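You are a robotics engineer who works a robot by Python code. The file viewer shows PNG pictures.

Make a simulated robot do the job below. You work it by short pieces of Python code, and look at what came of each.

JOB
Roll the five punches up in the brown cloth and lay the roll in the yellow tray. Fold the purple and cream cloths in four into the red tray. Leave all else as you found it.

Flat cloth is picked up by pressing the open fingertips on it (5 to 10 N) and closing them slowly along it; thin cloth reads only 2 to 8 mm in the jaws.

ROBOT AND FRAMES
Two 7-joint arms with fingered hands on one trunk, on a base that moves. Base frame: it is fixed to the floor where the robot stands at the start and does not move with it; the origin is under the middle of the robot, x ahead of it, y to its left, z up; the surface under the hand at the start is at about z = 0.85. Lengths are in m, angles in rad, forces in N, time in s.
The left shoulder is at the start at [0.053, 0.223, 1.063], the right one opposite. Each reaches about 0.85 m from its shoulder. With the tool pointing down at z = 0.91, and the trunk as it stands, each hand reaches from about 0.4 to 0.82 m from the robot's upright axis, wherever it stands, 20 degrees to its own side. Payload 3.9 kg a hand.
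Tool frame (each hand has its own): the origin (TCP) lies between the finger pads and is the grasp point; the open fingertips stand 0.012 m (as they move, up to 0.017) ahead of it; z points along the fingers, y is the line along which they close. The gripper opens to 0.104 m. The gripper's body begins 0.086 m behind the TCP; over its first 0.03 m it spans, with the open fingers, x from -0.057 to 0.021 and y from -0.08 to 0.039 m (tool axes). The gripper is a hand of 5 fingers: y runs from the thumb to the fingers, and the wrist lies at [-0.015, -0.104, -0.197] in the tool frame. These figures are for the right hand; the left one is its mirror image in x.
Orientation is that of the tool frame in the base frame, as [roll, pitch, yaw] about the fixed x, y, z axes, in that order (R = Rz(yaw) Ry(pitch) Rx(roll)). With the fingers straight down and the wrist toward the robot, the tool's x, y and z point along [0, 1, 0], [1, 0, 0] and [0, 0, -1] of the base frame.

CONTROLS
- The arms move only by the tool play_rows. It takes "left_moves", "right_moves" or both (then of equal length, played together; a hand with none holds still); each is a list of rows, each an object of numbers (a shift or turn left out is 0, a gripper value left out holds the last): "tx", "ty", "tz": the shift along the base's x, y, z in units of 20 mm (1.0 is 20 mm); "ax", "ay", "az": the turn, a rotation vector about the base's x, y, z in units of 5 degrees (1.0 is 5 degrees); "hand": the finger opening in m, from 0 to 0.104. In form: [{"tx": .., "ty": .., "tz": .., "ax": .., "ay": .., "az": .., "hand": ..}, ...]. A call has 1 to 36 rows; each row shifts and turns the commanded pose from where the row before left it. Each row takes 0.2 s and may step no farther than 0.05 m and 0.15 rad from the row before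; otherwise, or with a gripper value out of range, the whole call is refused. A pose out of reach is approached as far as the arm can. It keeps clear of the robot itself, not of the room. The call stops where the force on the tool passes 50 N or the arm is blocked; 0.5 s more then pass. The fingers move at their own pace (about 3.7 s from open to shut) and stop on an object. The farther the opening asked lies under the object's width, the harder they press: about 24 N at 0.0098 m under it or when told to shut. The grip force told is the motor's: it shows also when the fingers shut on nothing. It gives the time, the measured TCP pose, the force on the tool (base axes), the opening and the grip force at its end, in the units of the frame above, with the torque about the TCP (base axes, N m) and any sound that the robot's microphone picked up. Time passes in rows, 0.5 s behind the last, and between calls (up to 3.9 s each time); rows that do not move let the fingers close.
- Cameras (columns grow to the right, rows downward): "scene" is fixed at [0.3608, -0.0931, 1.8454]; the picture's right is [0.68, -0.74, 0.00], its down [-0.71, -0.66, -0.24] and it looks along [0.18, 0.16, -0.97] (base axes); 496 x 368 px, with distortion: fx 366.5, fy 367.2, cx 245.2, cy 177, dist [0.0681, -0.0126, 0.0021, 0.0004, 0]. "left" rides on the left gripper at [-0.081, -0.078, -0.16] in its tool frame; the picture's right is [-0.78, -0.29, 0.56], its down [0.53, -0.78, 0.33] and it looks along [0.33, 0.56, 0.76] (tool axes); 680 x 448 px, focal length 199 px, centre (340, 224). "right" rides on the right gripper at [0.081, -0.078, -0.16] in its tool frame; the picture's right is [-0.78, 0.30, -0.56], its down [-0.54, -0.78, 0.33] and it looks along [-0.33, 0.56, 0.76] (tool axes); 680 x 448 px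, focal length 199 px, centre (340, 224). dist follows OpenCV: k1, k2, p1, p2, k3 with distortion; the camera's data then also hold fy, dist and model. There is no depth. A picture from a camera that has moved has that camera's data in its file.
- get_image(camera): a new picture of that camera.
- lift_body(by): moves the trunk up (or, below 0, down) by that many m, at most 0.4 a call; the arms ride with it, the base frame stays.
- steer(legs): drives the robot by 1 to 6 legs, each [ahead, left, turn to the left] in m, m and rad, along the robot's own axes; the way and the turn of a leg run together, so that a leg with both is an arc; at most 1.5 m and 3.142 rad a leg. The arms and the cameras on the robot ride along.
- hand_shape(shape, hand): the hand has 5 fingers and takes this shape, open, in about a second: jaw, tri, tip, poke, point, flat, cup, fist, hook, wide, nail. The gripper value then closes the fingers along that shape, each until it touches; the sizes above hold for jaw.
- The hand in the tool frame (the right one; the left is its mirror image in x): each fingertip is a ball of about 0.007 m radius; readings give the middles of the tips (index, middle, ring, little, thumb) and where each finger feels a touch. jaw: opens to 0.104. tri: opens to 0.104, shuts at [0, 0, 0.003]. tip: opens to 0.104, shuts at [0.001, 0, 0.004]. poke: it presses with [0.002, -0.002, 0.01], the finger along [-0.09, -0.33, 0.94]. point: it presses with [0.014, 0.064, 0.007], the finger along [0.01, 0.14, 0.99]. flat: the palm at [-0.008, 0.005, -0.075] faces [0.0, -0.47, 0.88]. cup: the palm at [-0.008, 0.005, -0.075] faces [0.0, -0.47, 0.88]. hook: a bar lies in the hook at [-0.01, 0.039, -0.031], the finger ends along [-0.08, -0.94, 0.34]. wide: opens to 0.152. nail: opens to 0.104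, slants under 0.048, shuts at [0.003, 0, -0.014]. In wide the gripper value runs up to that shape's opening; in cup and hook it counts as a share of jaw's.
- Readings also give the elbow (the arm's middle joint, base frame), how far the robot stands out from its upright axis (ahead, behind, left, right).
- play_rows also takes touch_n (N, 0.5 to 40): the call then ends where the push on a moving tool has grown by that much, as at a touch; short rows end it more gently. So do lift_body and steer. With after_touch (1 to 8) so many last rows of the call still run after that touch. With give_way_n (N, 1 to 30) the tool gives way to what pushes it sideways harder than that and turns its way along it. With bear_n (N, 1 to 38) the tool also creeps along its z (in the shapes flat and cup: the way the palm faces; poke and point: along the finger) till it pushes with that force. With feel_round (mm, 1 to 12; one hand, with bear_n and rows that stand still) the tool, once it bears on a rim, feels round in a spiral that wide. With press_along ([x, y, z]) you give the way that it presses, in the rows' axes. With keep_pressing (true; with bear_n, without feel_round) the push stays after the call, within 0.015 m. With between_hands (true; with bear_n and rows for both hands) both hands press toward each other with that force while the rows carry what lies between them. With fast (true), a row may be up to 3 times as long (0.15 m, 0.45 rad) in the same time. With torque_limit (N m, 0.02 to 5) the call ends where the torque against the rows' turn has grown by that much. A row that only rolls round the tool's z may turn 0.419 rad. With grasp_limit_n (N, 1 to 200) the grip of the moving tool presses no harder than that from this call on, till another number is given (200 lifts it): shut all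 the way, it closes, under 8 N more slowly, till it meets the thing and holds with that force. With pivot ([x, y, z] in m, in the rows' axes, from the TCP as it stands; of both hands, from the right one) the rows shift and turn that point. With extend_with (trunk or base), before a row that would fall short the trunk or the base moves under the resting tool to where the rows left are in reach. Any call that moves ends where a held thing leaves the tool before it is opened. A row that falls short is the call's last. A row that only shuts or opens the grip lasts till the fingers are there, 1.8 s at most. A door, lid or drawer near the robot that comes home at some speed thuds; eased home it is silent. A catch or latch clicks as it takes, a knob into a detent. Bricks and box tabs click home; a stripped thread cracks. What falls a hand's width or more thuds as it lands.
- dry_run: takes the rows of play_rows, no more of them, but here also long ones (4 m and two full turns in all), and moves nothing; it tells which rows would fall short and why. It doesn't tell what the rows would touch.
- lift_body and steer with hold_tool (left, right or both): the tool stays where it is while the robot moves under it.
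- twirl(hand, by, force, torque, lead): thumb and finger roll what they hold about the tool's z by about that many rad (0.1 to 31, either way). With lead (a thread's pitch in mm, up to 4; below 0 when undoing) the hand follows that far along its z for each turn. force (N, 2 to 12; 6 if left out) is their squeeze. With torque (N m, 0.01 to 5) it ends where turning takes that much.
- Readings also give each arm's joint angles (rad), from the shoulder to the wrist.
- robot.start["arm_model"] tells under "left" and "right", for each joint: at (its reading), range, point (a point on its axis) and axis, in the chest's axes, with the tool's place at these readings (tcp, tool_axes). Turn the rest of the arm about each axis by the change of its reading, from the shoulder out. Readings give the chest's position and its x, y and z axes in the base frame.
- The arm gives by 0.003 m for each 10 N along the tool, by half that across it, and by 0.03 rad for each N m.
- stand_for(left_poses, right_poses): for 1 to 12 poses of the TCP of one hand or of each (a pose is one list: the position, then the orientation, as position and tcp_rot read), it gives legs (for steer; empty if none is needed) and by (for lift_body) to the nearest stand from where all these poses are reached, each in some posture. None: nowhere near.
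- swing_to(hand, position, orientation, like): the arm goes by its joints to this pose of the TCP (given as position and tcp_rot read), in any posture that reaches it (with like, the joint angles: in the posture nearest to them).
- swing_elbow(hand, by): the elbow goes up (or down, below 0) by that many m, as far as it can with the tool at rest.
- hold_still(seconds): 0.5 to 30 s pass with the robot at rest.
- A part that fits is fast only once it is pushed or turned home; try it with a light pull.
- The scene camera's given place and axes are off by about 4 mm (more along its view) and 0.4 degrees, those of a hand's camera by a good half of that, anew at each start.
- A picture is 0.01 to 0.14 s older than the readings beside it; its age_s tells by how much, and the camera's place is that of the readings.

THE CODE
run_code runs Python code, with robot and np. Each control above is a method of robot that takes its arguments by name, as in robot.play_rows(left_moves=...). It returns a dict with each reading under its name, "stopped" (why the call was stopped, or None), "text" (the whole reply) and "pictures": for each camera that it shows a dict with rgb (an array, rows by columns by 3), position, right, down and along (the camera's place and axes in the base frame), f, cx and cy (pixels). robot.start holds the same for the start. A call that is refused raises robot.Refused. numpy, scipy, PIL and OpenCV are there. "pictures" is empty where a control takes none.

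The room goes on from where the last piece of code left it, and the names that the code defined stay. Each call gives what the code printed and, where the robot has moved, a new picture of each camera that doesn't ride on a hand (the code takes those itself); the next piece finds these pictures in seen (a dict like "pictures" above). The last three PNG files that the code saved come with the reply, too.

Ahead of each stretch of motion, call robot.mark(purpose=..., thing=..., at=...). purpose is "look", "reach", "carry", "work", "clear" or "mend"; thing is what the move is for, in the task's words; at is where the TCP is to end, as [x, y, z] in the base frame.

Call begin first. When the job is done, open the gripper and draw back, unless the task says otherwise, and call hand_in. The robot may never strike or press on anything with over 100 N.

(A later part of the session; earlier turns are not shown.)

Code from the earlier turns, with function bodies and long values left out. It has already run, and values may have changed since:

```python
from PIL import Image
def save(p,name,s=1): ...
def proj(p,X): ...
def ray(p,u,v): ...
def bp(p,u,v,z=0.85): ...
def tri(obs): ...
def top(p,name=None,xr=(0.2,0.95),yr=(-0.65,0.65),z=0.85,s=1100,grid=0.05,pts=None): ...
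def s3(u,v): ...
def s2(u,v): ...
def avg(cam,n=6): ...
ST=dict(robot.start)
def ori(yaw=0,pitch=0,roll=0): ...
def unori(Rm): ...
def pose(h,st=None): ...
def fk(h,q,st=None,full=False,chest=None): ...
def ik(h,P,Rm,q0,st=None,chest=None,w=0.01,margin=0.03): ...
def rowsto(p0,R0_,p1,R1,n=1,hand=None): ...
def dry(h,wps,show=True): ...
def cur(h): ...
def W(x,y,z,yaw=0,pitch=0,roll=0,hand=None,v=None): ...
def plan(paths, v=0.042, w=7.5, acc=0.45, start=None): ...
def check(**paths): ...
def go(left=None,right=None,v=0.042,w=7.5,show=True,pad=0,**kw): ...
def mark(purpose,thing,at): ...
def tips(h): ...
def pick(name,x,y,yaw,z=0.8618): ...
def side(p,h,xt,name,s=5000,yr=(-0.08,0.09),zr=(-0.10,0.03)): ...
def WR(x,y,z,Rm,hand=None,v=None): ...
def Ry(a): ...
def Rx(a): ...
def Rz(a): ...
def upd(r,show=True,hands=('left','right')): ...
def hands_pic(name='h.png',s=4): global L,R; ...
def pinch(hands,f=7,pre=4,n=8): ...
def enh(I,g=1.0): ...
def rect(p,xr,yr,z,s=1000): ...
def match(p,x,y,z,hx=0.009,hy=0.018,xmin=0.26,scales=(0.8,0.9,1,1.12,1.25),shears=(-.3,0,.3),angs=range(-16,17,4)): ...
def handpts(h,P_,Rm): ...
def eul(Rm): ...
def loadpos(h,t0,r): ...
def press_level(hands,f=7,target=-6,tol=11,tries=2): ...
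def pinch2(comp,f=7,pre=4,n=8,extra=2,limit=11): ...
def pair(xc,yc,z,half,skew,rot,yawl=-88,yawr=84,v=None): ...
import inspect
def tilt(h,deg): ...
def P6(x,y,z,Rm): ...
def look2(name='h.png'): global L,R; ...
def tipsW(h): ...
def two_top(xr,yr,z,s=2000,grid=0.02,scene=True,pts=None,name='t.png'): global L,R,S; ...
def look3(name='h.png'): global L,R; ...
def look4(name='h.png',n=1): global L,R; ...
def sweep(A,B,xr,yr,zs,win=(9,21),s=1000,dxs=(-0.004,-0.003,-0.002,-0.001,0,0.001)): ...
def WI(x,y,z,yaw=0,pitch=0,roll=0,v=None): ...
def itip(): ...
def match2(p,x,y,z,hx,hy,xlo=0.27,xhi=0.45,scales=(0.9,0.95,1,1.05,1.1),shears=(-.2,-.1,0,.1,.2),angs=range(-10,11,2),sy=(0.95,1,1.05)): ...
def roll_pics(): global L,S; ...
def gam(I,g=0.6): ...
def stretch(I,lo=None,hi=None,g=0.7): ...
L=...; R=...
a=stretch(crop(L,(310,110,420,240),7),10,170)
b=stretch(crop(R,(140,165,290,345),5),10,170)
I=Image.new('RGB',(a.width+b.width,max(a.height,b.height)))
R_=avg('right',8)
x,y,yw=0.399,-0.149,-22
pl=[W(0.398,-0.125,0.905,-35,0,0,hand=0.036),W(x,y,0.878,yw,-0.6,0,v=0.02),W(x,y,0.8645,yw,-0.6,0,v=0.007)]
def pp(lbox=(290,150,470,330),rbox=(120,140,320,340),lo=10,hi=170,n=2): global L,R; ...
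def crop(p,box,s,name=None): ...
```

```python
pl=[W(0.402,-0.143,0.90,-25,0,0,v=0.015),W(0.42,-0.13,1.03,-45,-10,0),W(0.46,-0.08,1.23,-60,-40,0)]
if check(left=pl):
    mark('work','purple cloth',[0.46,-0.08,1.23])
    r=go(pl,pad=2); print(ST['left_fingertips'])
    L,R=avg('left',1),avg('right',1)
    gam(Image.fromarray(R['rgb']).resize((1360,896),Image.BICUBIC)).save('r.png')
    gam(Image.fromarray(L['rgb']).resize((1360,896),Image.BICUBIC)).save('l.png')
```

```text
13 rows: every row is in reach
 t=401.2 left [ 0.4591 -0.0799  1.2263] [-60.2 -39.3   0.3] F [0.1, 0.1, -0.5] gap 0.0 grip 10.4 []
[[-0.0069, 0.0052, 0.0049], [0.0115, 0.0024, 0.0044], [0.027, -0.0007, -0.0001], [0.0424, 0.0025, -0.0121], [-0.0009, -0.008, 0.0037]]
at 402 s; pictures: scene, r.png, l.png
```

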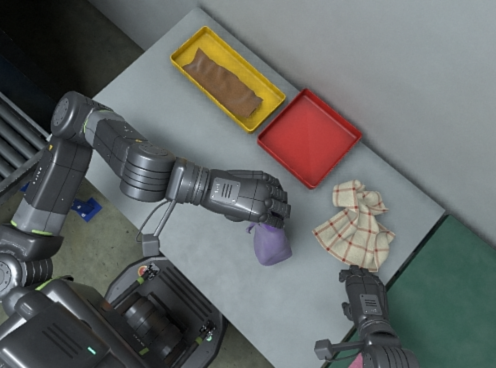

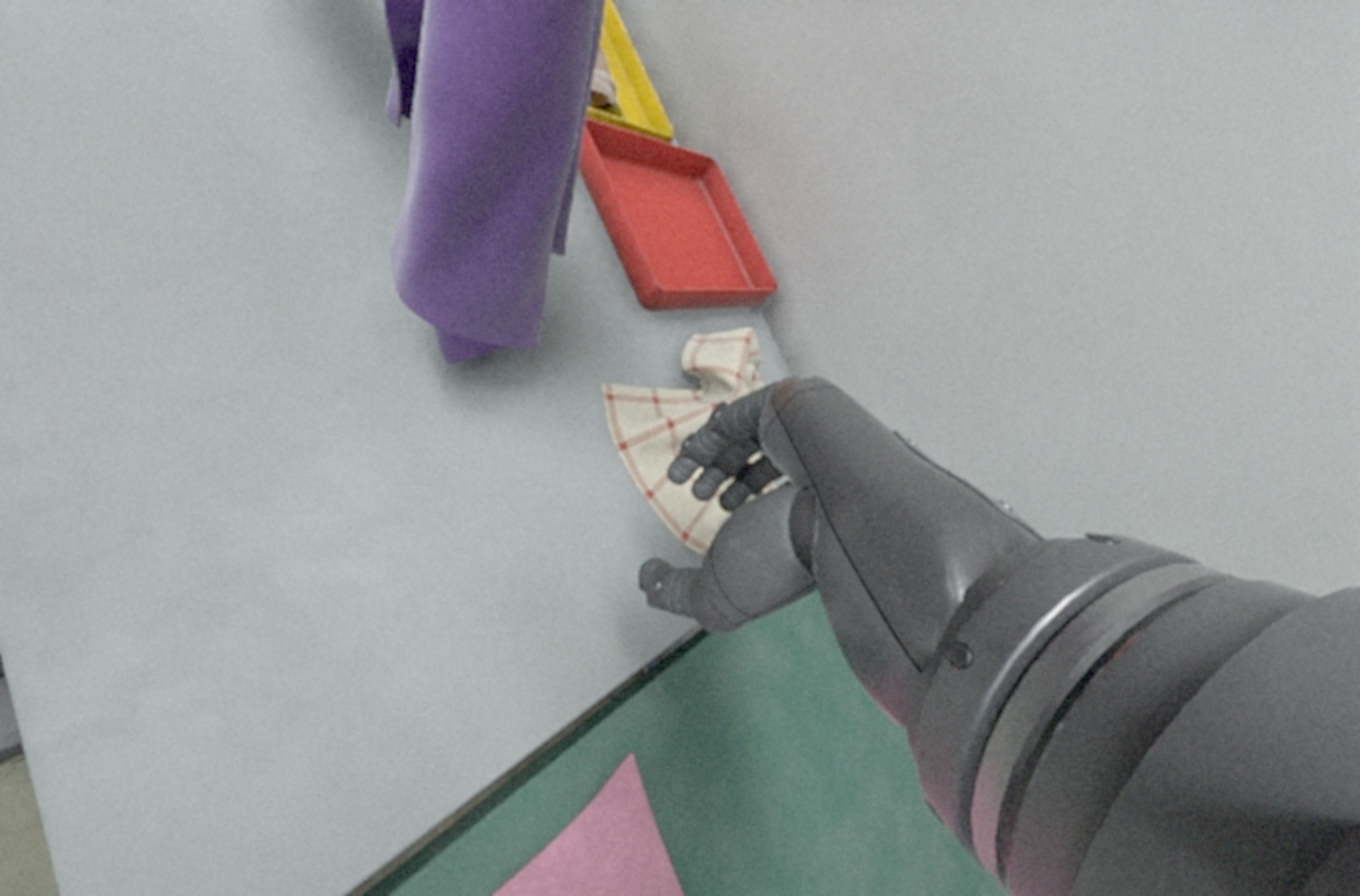

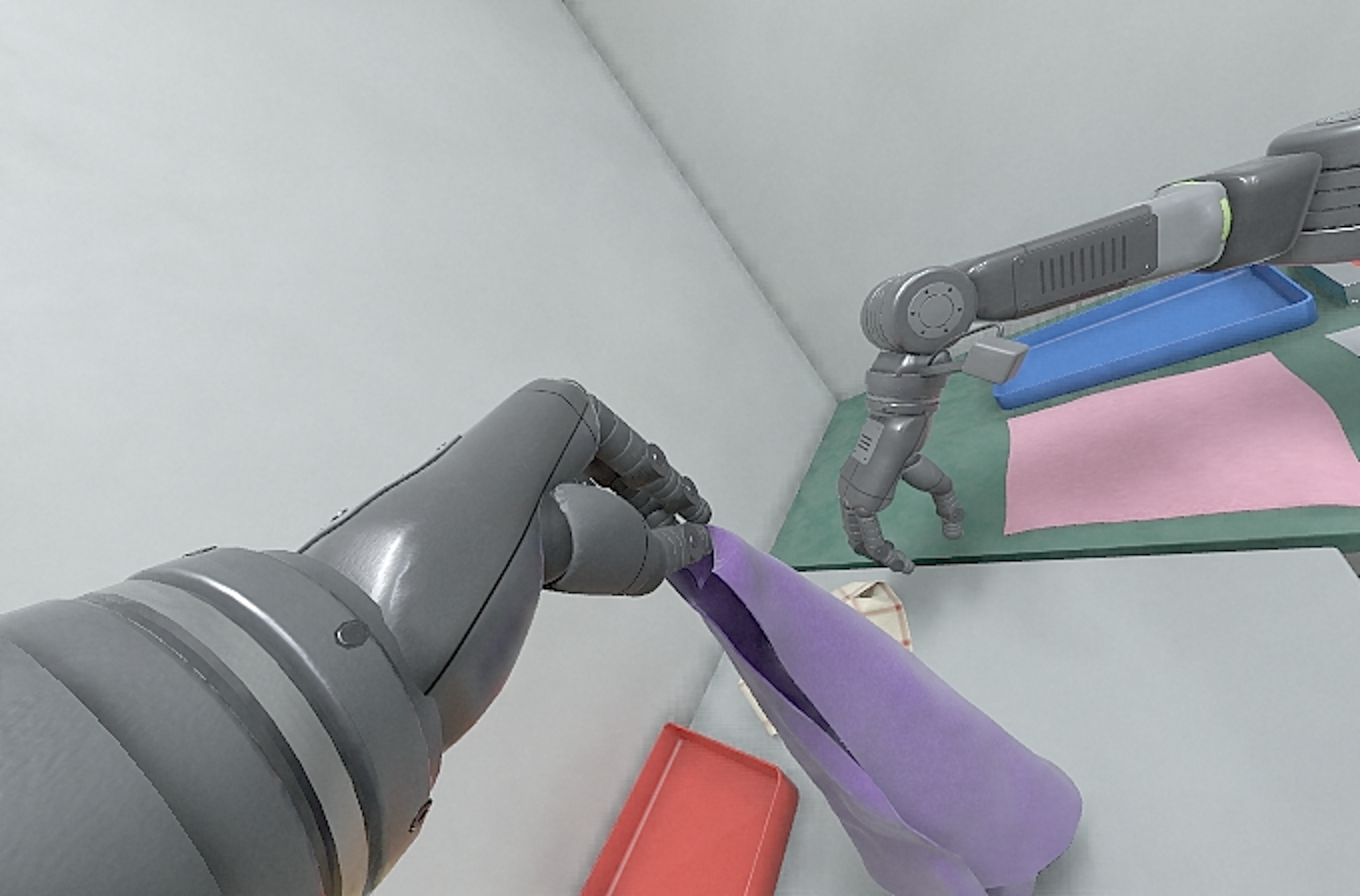

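```python
L,R=avg('left',3),avg('right',4); S=avg('scene',6)
a=stretch(crop(S,(235,205,305,275),10),10,170); b=stretch(crop(R,(170,0,330,200),4.5),10,170)
I=Image.new('RGB',(a.width+b.width,max(a.height,b.height))); I.paste(a,(0,0)); I.paste(b,(a.width,0)); I.save('h.png')
stretch(crop(L,(320,240,560,448),5),10,170).save('l.png')
print(R['position'],L['position'])
for uv in [(199,62),(280,126),(268,173),(225,181)]:
    d=ray(R,*uv); print(uv,[np.round(R['position']+d*(z-R['position'][2])/d[2],3) for z in (0.88,0.92,0.96,1.0)])
```

```text
[ 0.3699 -0.2791  1.1443] [0.3087 0.0197 1.2993]
(199, 62) [array([0.469, 0.058, 0.88 ]), array([0.454, 0.007, 0.92 ]), array([ 0.439, -0.044,  0.96 ]), array([ 0.424, -0.095,  1.   ])]
(280, 126) [array([ 0.558, -0.047,  0.88 ]), array([ 0.53 , -0.082,  0.92 ]), array([ 0.501, -0.117,  0.96 ]), array([ 0.473, -0.152,  1.   ])]
(268, 173) [array([ 0.503, -0.134,  0.88 ]), array([ 0.483, -0.156,  0.92 ]), array([ 0.463, -0.178,  0.96 ]), array([ 0.443, -0.2  ,  1.   ])]
(225, 181) [array([ 0.442, -0.14 ,  0.88 ]), array([ 0.431, -0.161,  0.92 ]), array([ 0.42 , -0.182,  0.96 ]), array([ 0.409, -0.203,  1.   ])]
at 405 s; pictures: h.png, l.png
```

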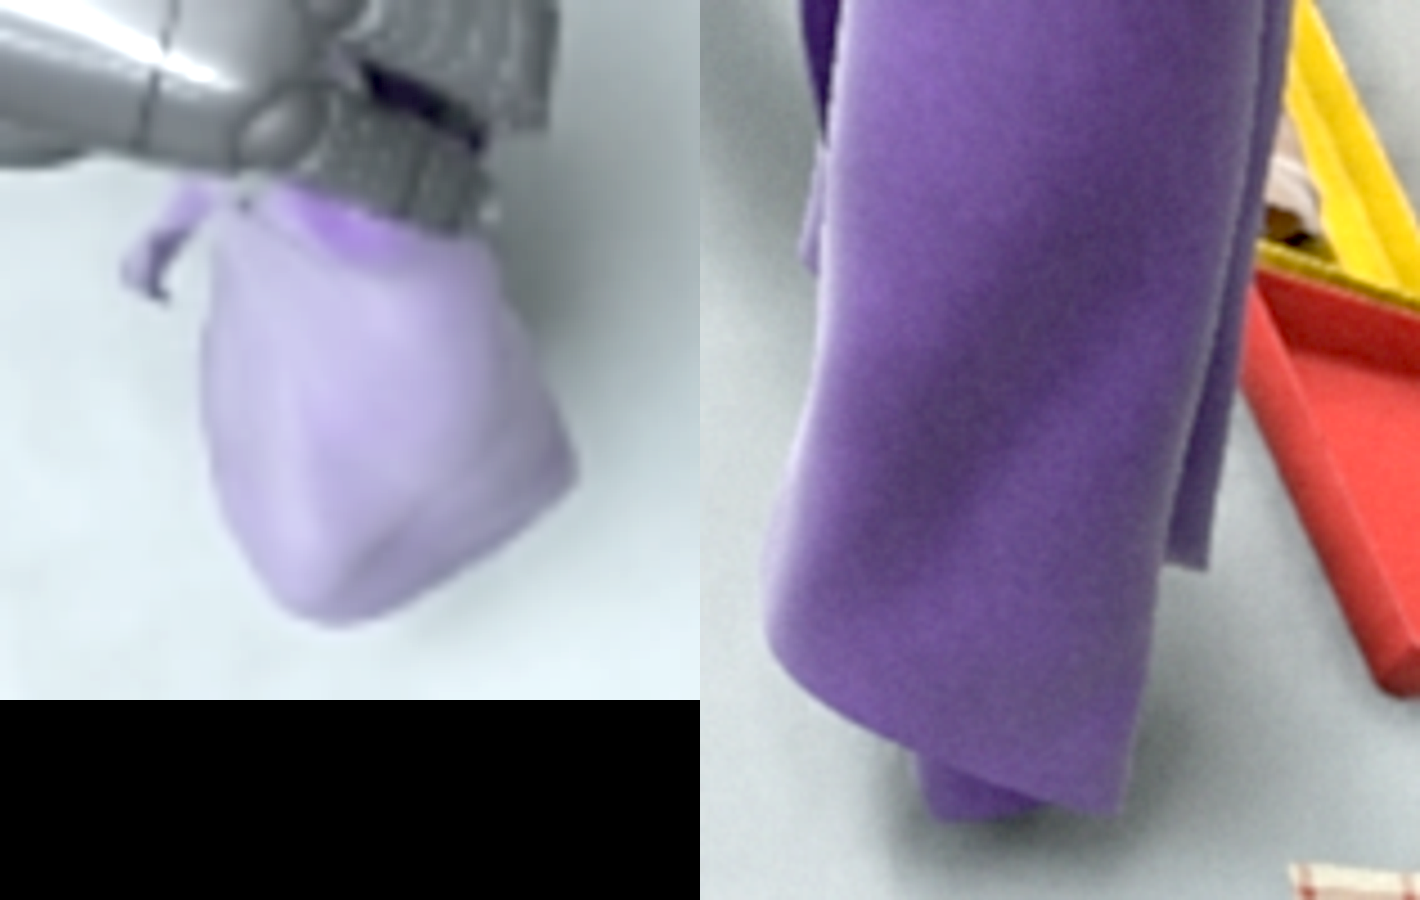

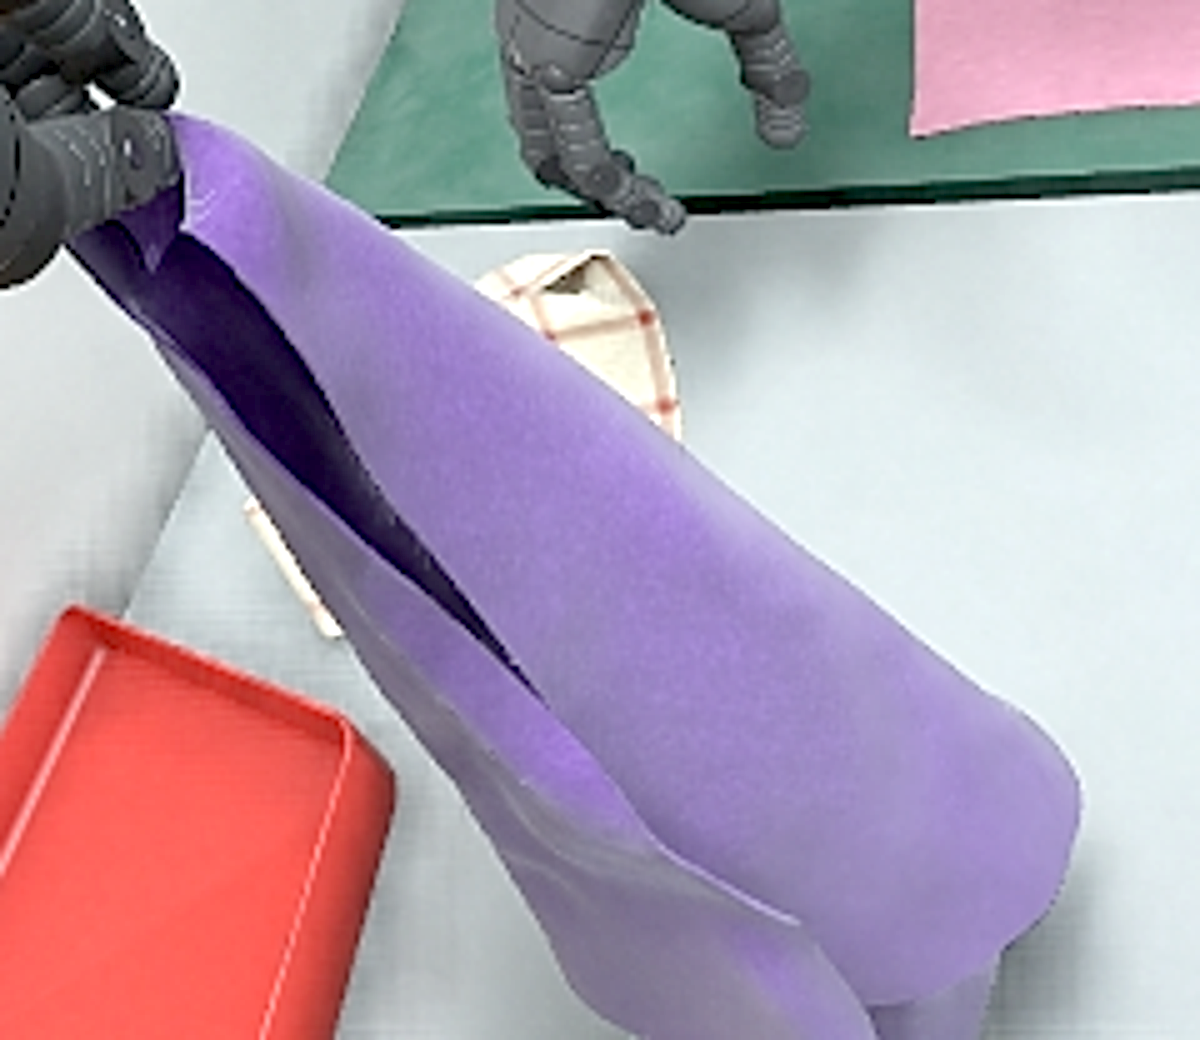

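```python
print(tri([(L,480,424.4),(S,251.8,235.2)]))
X,_=tri([(L,480,424.4),(S,251.8,235.2)]); print(proj(R,X))
print(tri([(L,480,424.4),(R,195.5,61)]))
print('right fold',tri([(S,235+57.8,205+47),(R,170+(1115-700)/4.5,815/4.5)]))
print('near fold',tri([(S,235+33.5,205+62.5),(R,170+(770-700)/4.5,640/4.5)]), tri([(L,320+1080/5,240+800/5),(R,170+(770-700)/4.5,640/4.5)]))
for z in (0.94,0.97,1.0,1.03):
    print(z,[np.round(bp(L,320+u/5,240+v/5,z),3) for u,v in [(800,922),(665,845),(540,700),(400,570)]])
```

```text
(array([ 0.42611485, -0.05306103,  1.01349878]), [array([ 0.9, -0.7]), array([-0.1, -0.5])])
[184.85442349   3.29296913]
(array([ 0.43620805, -0.06124635,  0.9762169 ]), [array([6.2, 3. ]), array([ 6.4, -0.8])])
right fold (array([ 0.4767806 , -0.15456406,  0.89995262]), [array([ 1.5, -0.5]), array([-3.1, -0.9])])
near fold (array([ 0.40264666, -0.13073683,  0.94615958]), [array([ 0.3, -0.3]), array([-1.4, -0.1])]) (array([ 0.40452086, -0.12000627,  0.93110304]), [array([-2. , -0.6]), array([-2. ,  0.3])])
0.94 [array([ 0.457, -0.071,  0.94 ]), array([ 0.491, -0.075,  0.94 ]), array([ 0.534, -0.1  ,  0.94 ]), array([ 0.6  , -0.128,  0.94 ])]
0.97 [array([ 0.445, -0.063,  0.97 ]), array([ 0.476, -0.067,  0.97 ]), array([ 0.515, -0.09 ,  0.97 ]), array([ 0.576, -0.116,  0.97 ])]
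1.0 [array([ 0.433, -0.056,  1.   ]), array([ 0.461, -0.059,  1.   ]), array([ 0.497, -0.08 ,  1.   ]), array([ 0.551, -0.103,  1.   ])]
1.03 [array([ 0.42 , -0.048,  1.03 ]), array([ 0.445, -0.051,  1.03 ]), array([ 0.478, -0.07 ,  1.03 ]), array([ 0.527, -0.091,  1.03 ])]
at 405 s; pictures: none, as the robot has not moved
```

```python
pl=[W(0.54,-0.04,1.245,-66,-30,0),W(0.565,-0.02,1.25,-70,-25,0),W(0.565,-0.02,1.25,-70,-25,0)]
pr=[WR(0.44,-0.24,1.01,Ry(-15)@ori(62),hand=0.04),WR(0.43,-0.11,1.05,Ry(-40)@ori(85)),WR(0.465,-0.005,1.08,Ry(-50)@ori(92))]
ok=check(left=pl,right=pr)
check(left=pl+[pl[-1]],right=pr+[WR(0.545,0.01,1.03,Ry(-50)@ori(92))])
if ok:
    mark('reach','purple cloth',[0.465,-0.005,1.08])
    r=go(pl,pr,v=0.035,pad=3)
    L,R=avg('left',1),avg('right',1)
    gam(Image.fromarray(R['rgb']).resize((1360,896),Image.BICUBIC)).save('r.png')
    gam(Image.fromarray(L['rgb']).resize((1360,896),Image.BICUBIC)).save('l.png')
```

```text
13 rows: every row is in reach
15 rows: every row is in reach
 t=409.0 left [ 0.5652 -0.0191  1.2494] [-69.7 -25.4  -0.1] F [0.1, 0.1, -0.6] gap 0.0 grip 11.6 []
 t=409.0 right [ 0.4651 -0.0051  1.0804] [ 91.4   1.3 -50.1] F [0.0, 0.1, -0.2] gap 0.0403 grip 0.0 []
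at 409 s; pictures: scene, r.png, l.png
```

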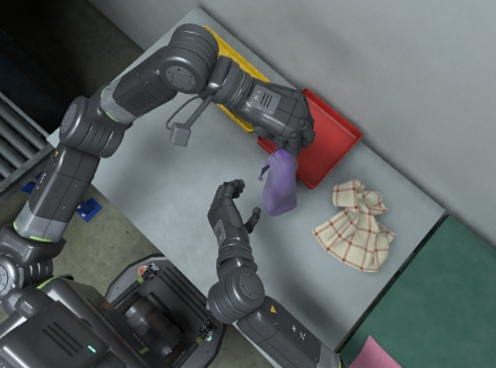

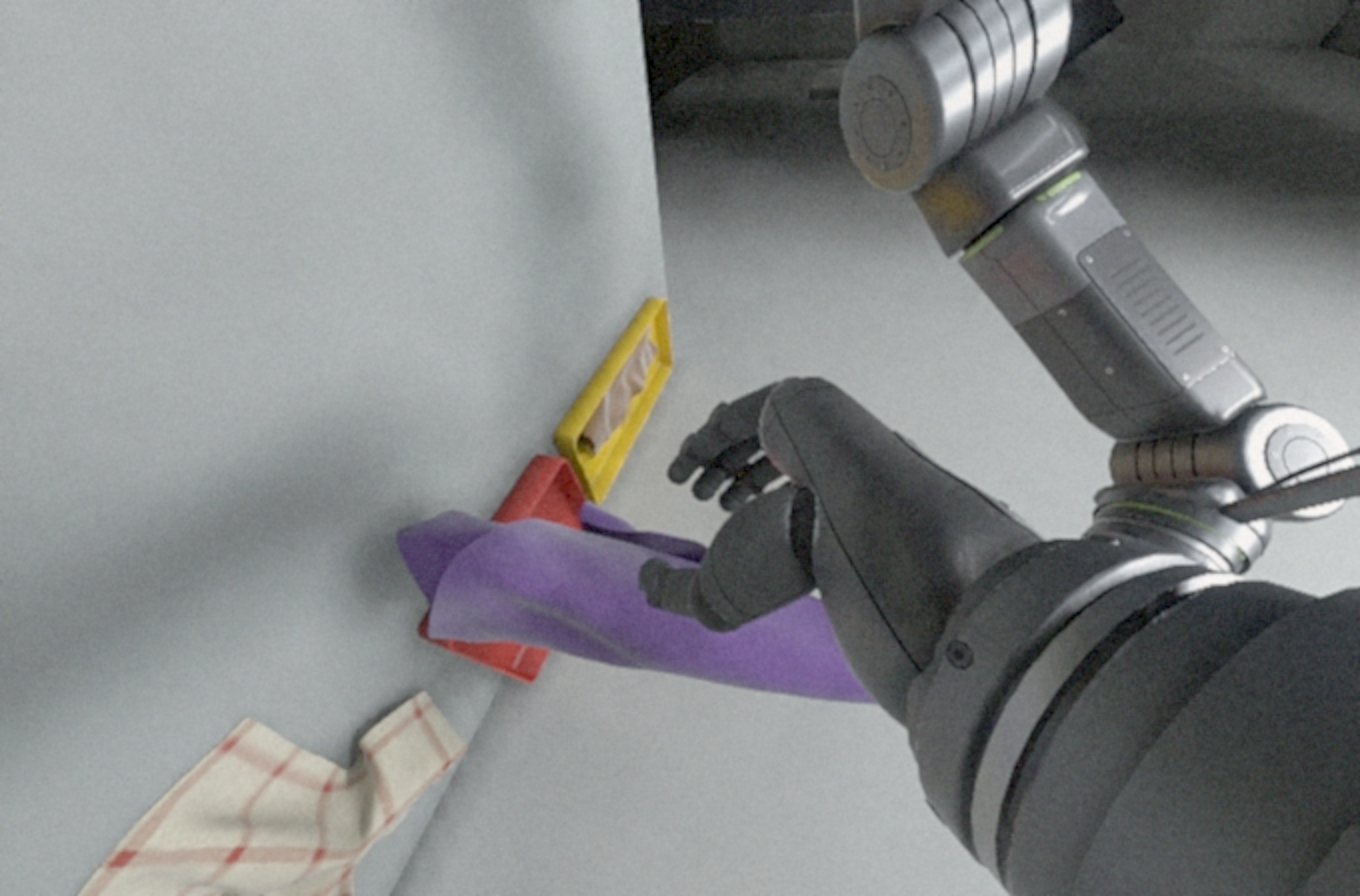

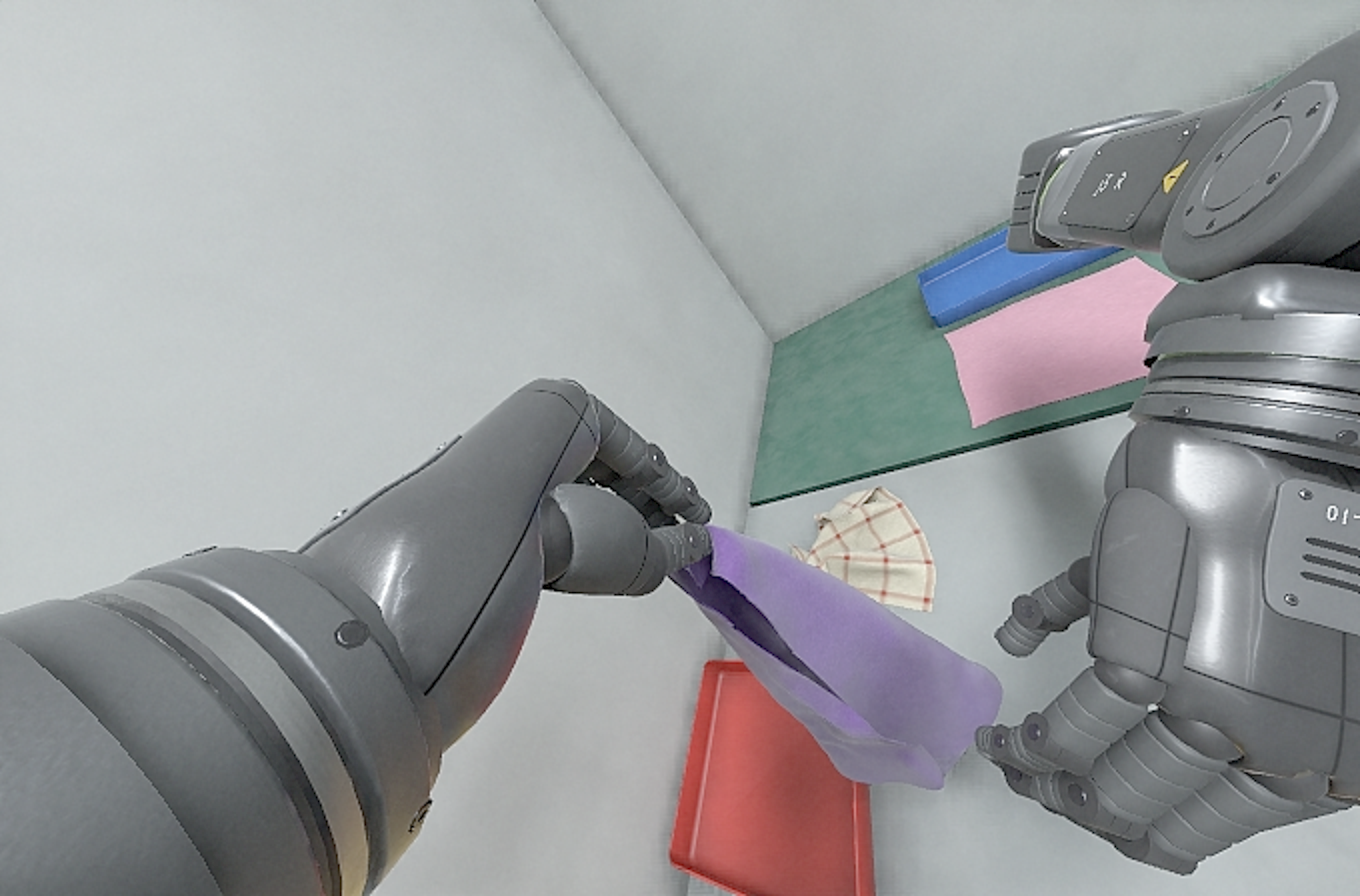

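```python
L,R=avg('left',3),avg('right',4); S=avg('scene',6)
a=stretch(crop(L,(400,310,510,410),7),10,170); b=stretch(crop(R,(250,225,360,325),7),10,170); c=stretch(crop(S,(245,140,315,220),9),10,170)
I=Image.new('RGB',(1540,1420)); I.paste(a,(0,0)); I.paste(b,(770,0)); I.paste(c,(0,700)); I.save('h.png')
```

```text
at 409 s; pictures: h.png
```

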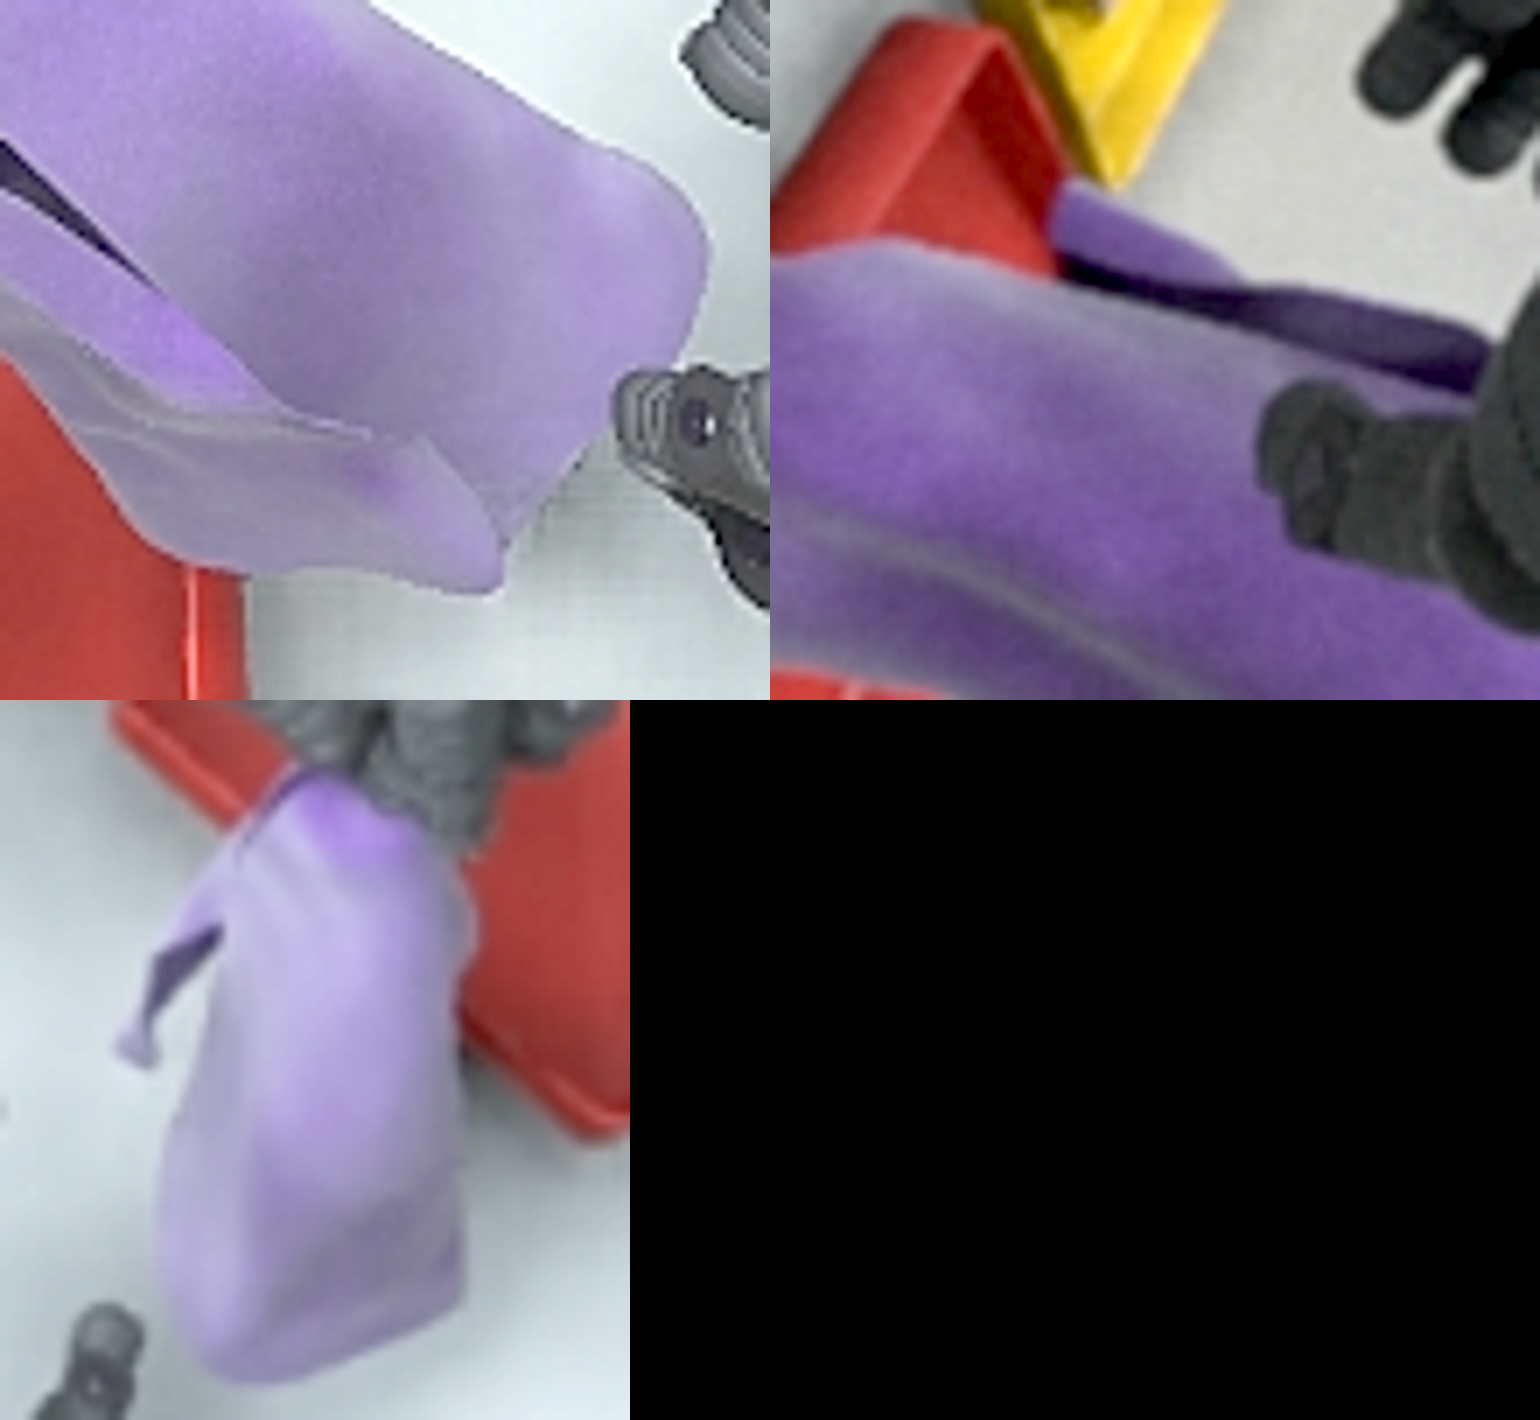

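```python
D,res=tri([(L,460,372.4),(S,262.2,180.2)]); print(D,res,proj(R,D))
print(tri([(L,460,372.4),(R,318.6,266)])); print(tri([(L,460,372.4),(R,290.7,258.6)]))
print('low bend',tri([(L,400+497/7,310+590/7),(R,250+(1068-770)/7,225+180/7)]))
# edges: intersect left rays with the edge curves seen from the right
def along(pa,uv,pb,curve):
    best=None
    cv_=np.array(curve,float); t=np.linspace(0,1,200); s_=np.r_[0,np.cumsum(np.linalg.norm(np.diff(cv_,axis=0),axis=1))]; s_/=s_[-1]
    for u,v in zip(np.interp(t,s_,cv_[:,0]),np.interp(t,s_,cv_[:,1])):
        X,e=tri([(pa,*uv),(pb,u,v)]); e=np.abs(e).sum()
        if best is None or e<best[0]: best=(e,np.round(X,4))
    return best
top_edge=[(250+(u-770)/7,225+v/7) for u,v in [(1250,287),(1330,288),(1440,318),(1490,345)]]
for u,v in [(350,432),(285,408),(230,355)]: print(along(L,(400+u/7,310+v/7),R,top_edge))
low_edge=[(250+(u-770)/7,225+v/7) for u,v in [(1250,287),(1180,240),(1068,180),(1050,235),(1060,275)]]
for u,v in [(455,475),(490,535),(497,590)]: print(along(L,(400+u/7,310+v/7),R,low_edge))
top(S,'t.png',(0.46,0.66),(-0.12,0.08),1.04,4000,0.02)
```

```text
[0.53518888 0.01208057 1.03124278] [array([ 3. , -0.2]), array([ 0.7, -1.3])] [310.86293446 264.17281249]
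(array([0.53615329, 0.01405126, 1.04162016]), [array([-0.6, -0.9]), array([-0. , -0.7])])
(array([0.5450902 , 0.01037052, 0.99866626]), [array([3.1, 4.4]), array([0.1, 3.8])])
low bend (array([0.54002666, 0.02680098, 0.99447155]), [array([-0.4, -0.7]), array([ 0. , -0.5])])
(np.float64(0.0), array([0.5411, 0.0195, 1.06  ]))
(np.float64(0.0), array([0.5449, 0.0212, 1.0781]))
(np.float64(4.2), array([0.5484, 0.0186, 1.0884]))
(np.float64(0.0), array([0.5348, 0.017 , 1.0277]))
(np.float64(0.0), array([0.5357, 0.0216, 1.0085]))
(np.float64(1.7), array([0.54  , 0.0268, 0.9946]))
at 409 s; pictures: t.png
```

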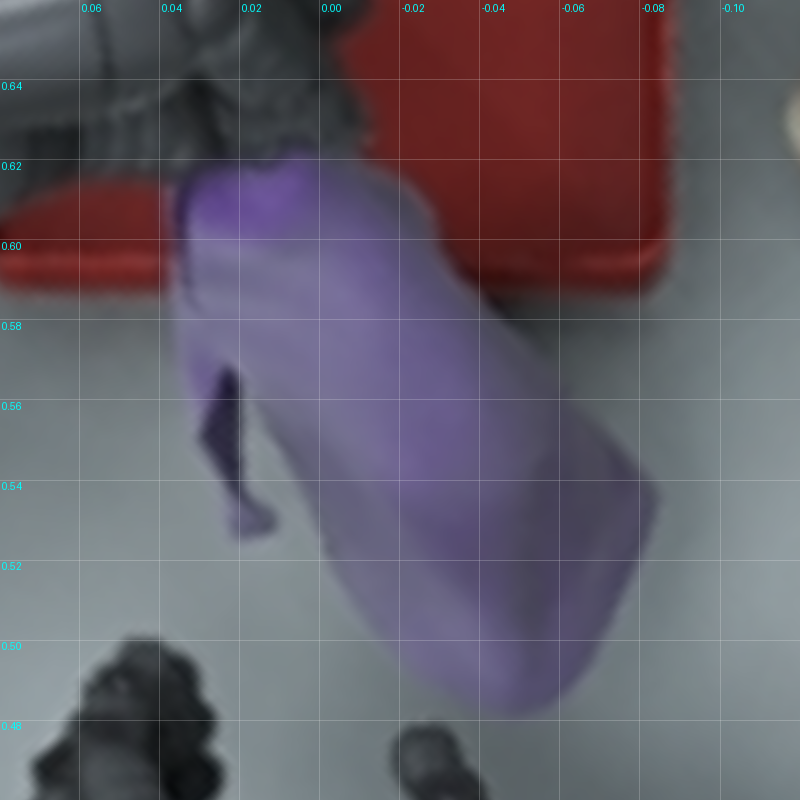

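```python
Rg=Rz(-15)@Ry(-50)@ori(92)
pr=[WR(0.505,0.032,1.045,Rg),WR(0.538,0.032,1.019,Rg,v=0.015),WR(0.554,0.035,1.011,Rg,v=0.01)]
if check(right=pr):
    mark('reach','purple cloth',[0.554,0.035,1.011])
    r=go(right=pr,pad=2)
def pp3(lbox,rbox,sbox,n=2,hi=170):
    global L,R,S
    L,R,S=avg('left',n),avg('right',n),avg('scene',n)
    ims=[stretch(crop(p,b,720/(b[2]-b[0])),10,hi) for p,b in ((L,lbox),(R,rbox),(S,sbox))]
    I=Image.new('RGB',(1440,max(ims[0].height,ims[1].height)+ims[2].height)); I.paste(ims[0],(0,0)); I.paste(ims[1],(720,0)); I.paste(ims[2],(0,max(ims[0].height,ims[1].height))); I.save('h.png')
pp3((400,300,530,420),(250,190,400,340),(235,140,315,215))
```

```text
9 rows: every row is in reach
 t=411.2 right [0.5538 0.0351 1.011 ] [ 76.4   1.9 -50.1] F [-0.4, 0.1, 0.2] gap 0.0403 grip 0.2 []
at 412 s; pictures: scene, h.png
```

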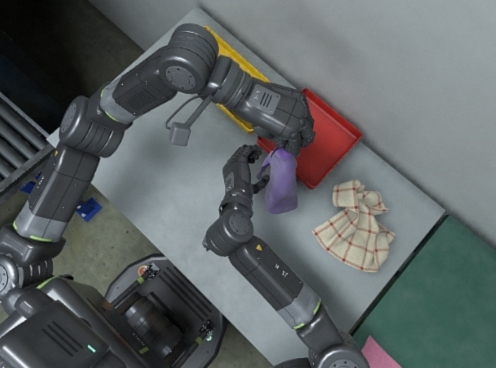

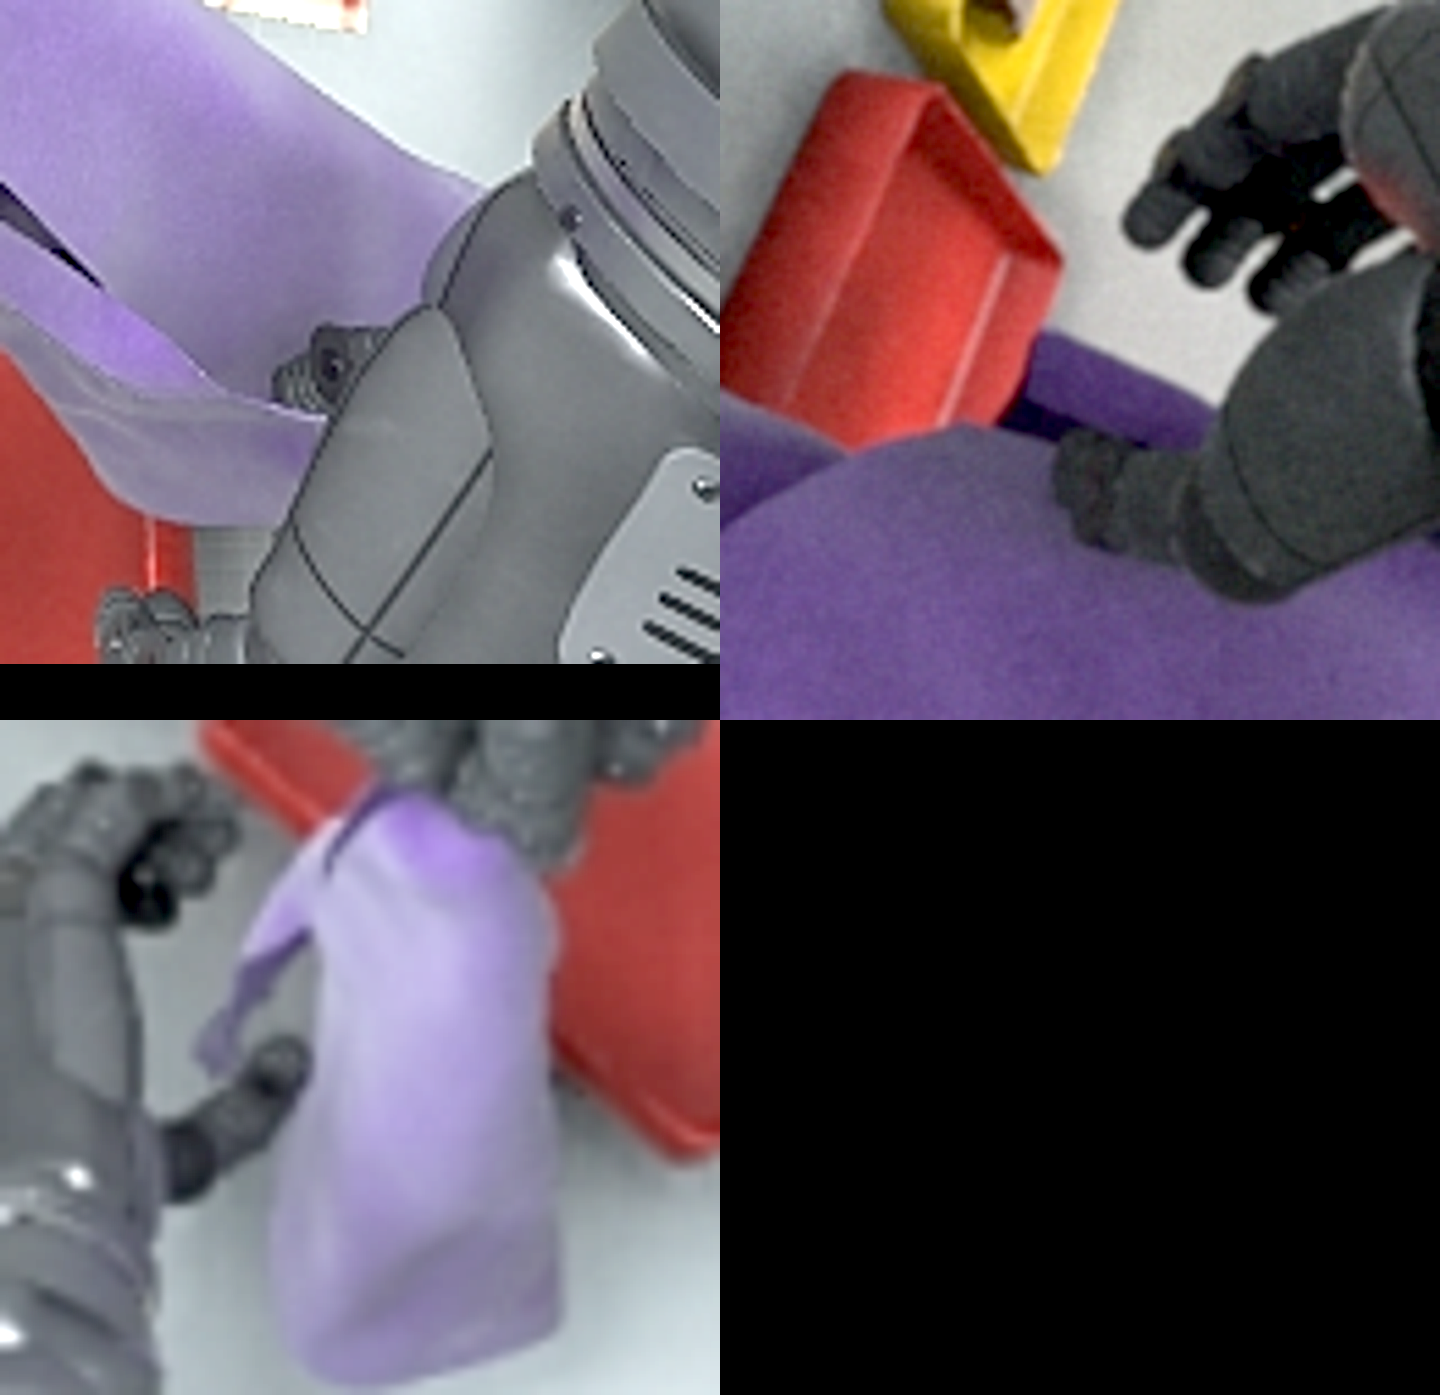

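```python
r=robot.play_rows(right_moves=[dict(hand=0.0,ty=-0.05,tx=0.005) for i in range(7)]+[dict(hand=0.0) for i in range(3)],grasp_limit_n=11); upd(r,hands=['right']); print(ST['right_fingertips'])
c=cur('right')
mark('work','purple cloth',[0.50,0.02,1.04])
r=go(right=[WR(0.505,0.025,1.035,Rg,v=0.02)],pad=1); print(ST['right_fingertips'])
pp3((380,260,580,440),(220,160,440,360),(215,130,325,225),n=1)
```

```text
t=414.4 right [0.5545 0.0281 1.0104] [ 76.4   1.9 -50. ] F [-0.3, 0.4, -0.1] gap 0.0 grip 11.5 []
[[0.0061, 0.0017, 0.0037], [-0.0107, -0.0002, 0.0046], [-0.0271, -0.0006, 0.0005], [-0.043, 0.0024, -0.0115], [0.0001, -0.0092, 0.004]]
 t=416.0 right [0.505  0.0247 1.0353] [ 76.4   1.9 -50.1] F [0.0, 0.4, -0.2] gap 0.0 grip 10.3 []
[[0.0061, 0.0017, 0.0037], [-0.0107, -0.0002, 0.0046], [-0.0271, -0.0006, 0.0005], [-0.043, 0.0024, -0.0115], [0.0004, -0.0081, 0.0042]]
at 417 s; pictures: scene, h.png
```

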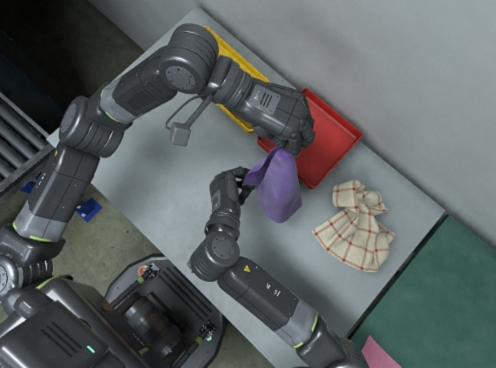

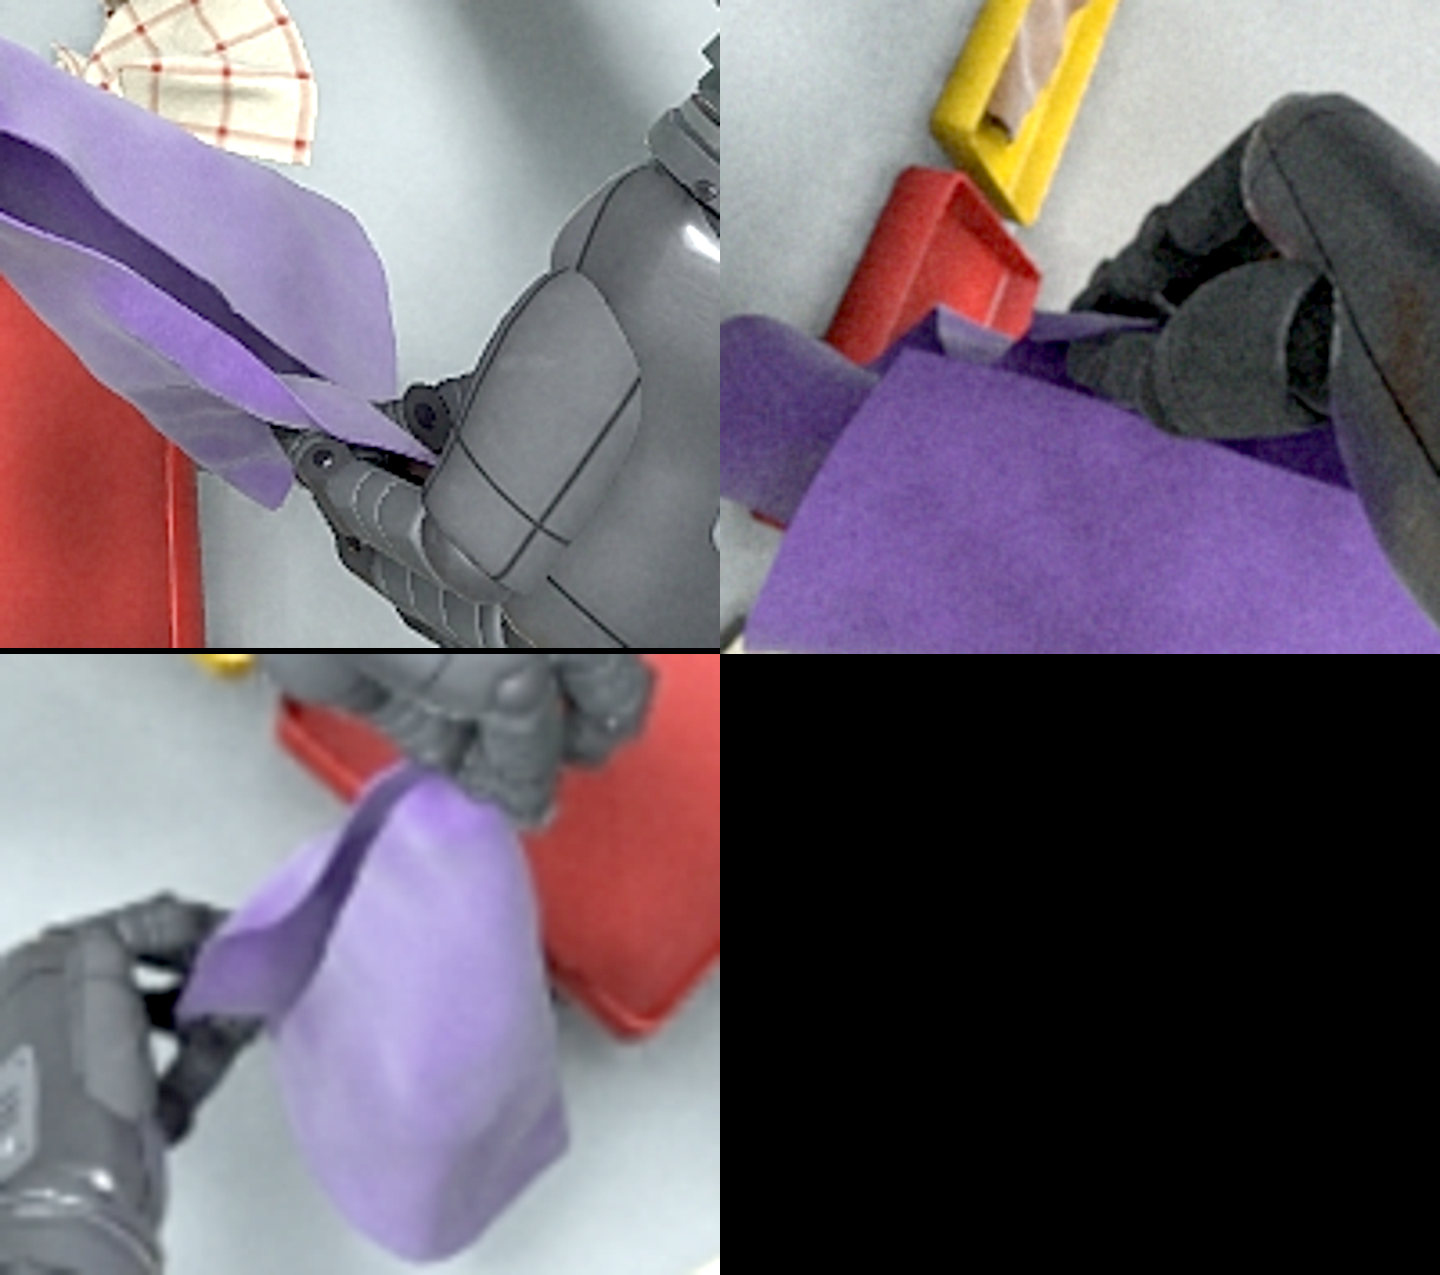

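```python
def lay(c,ang,half,s,z):
    a=np.radians(ang); d=np.array([np.cos(a),np.sin(a)]); b=np.array([-d[1],d[0]])
    m=np.array(c)+b*s
    return np.r_[m+d*half,z],np.r_[m-d*half,z]
c0=(0.475,0.10); ang=45; half=0.119
def LW(s,z,lo,ro,v=None,half_=None):
    a,b=lay(c0,ang,half_ or half,s,z); return W(*a,*lo,v=v),W(*b,*ro)
for lo1,ro1 in [((-105,-10,15),(105,-15,-10)),((-120,0,20),(110,-15,0)),((-100,-20,10),(100,-25,-10))]:
    up=[(W(0.565,0.08,1.215,-85,-20,5),W(0.43,0.01,1.11,88,-5,-32)),LW(-0.01,1.15,lo1,ro1)]
    dr=[LW(0.14,0.99,(-120,0,10),(110,-15,0)),LW(0.02,0.885,(-135,0,5),(115,-30,0))]
    check(left=[a for a,b in up+dr],right=[b for a,b in up+dr])
```

```text
19 rows: every row is in reach
21 rows: every row is in reach
20 rows: every row is in reach
at 417 s; pictures: scene
```

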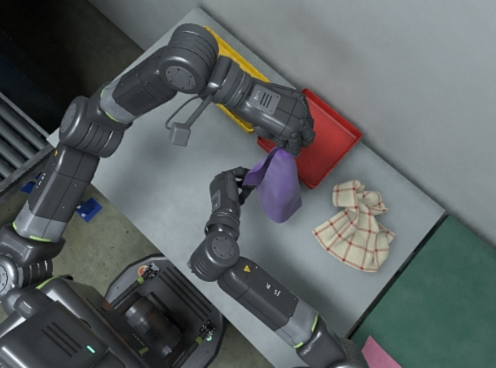

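```python
up=[(W(0.565,0.08,1.22,-85,-20,5),W(0.42,0.005,1.11,88,-5,-32)),LW(-0.01,1.175,(-118,0,18),(110,-15,0),half_=0.116)]
mark('work','purple cloth',list(up[-1][0]['p'][:3]))
r=go([a for a,b in up],[b for a,b in up],v=0.032,pad=4)
def full(n=1):
    global L,R,S
    L,R,S=avg('left',n),avg('right',n),avg('scene',n)
    gam(Image.fromarray(R['rgb']).resize((1360,896),Image.BICUBIC)).save('r.png')
    gam(Image.fromarray(L['rgb']).resize((1360,896),Image.BICUBIC)).save('l.png')
    gam(Image.fromarray(S['rgb']).resize((992,736),Image.BICUBIC),0.8).save('s.png')
full()
```

```text
t=420.2 left [0.5624 0.1738 1.1764] [-1.183e+02 -1.000e-01  1.780e+01] F [-4.5, -6.1, 0.2] gap 0.0 grip 10.9 []
 t=420.2 right [0.4007 0.0136 1.1753] [110.1 -15.6   0.3] F [4.4, 6.7, -1.1] gap 0.0 grip 10.8 []
at 422 s; pictures: scene, r.png, l.png, s.png
```

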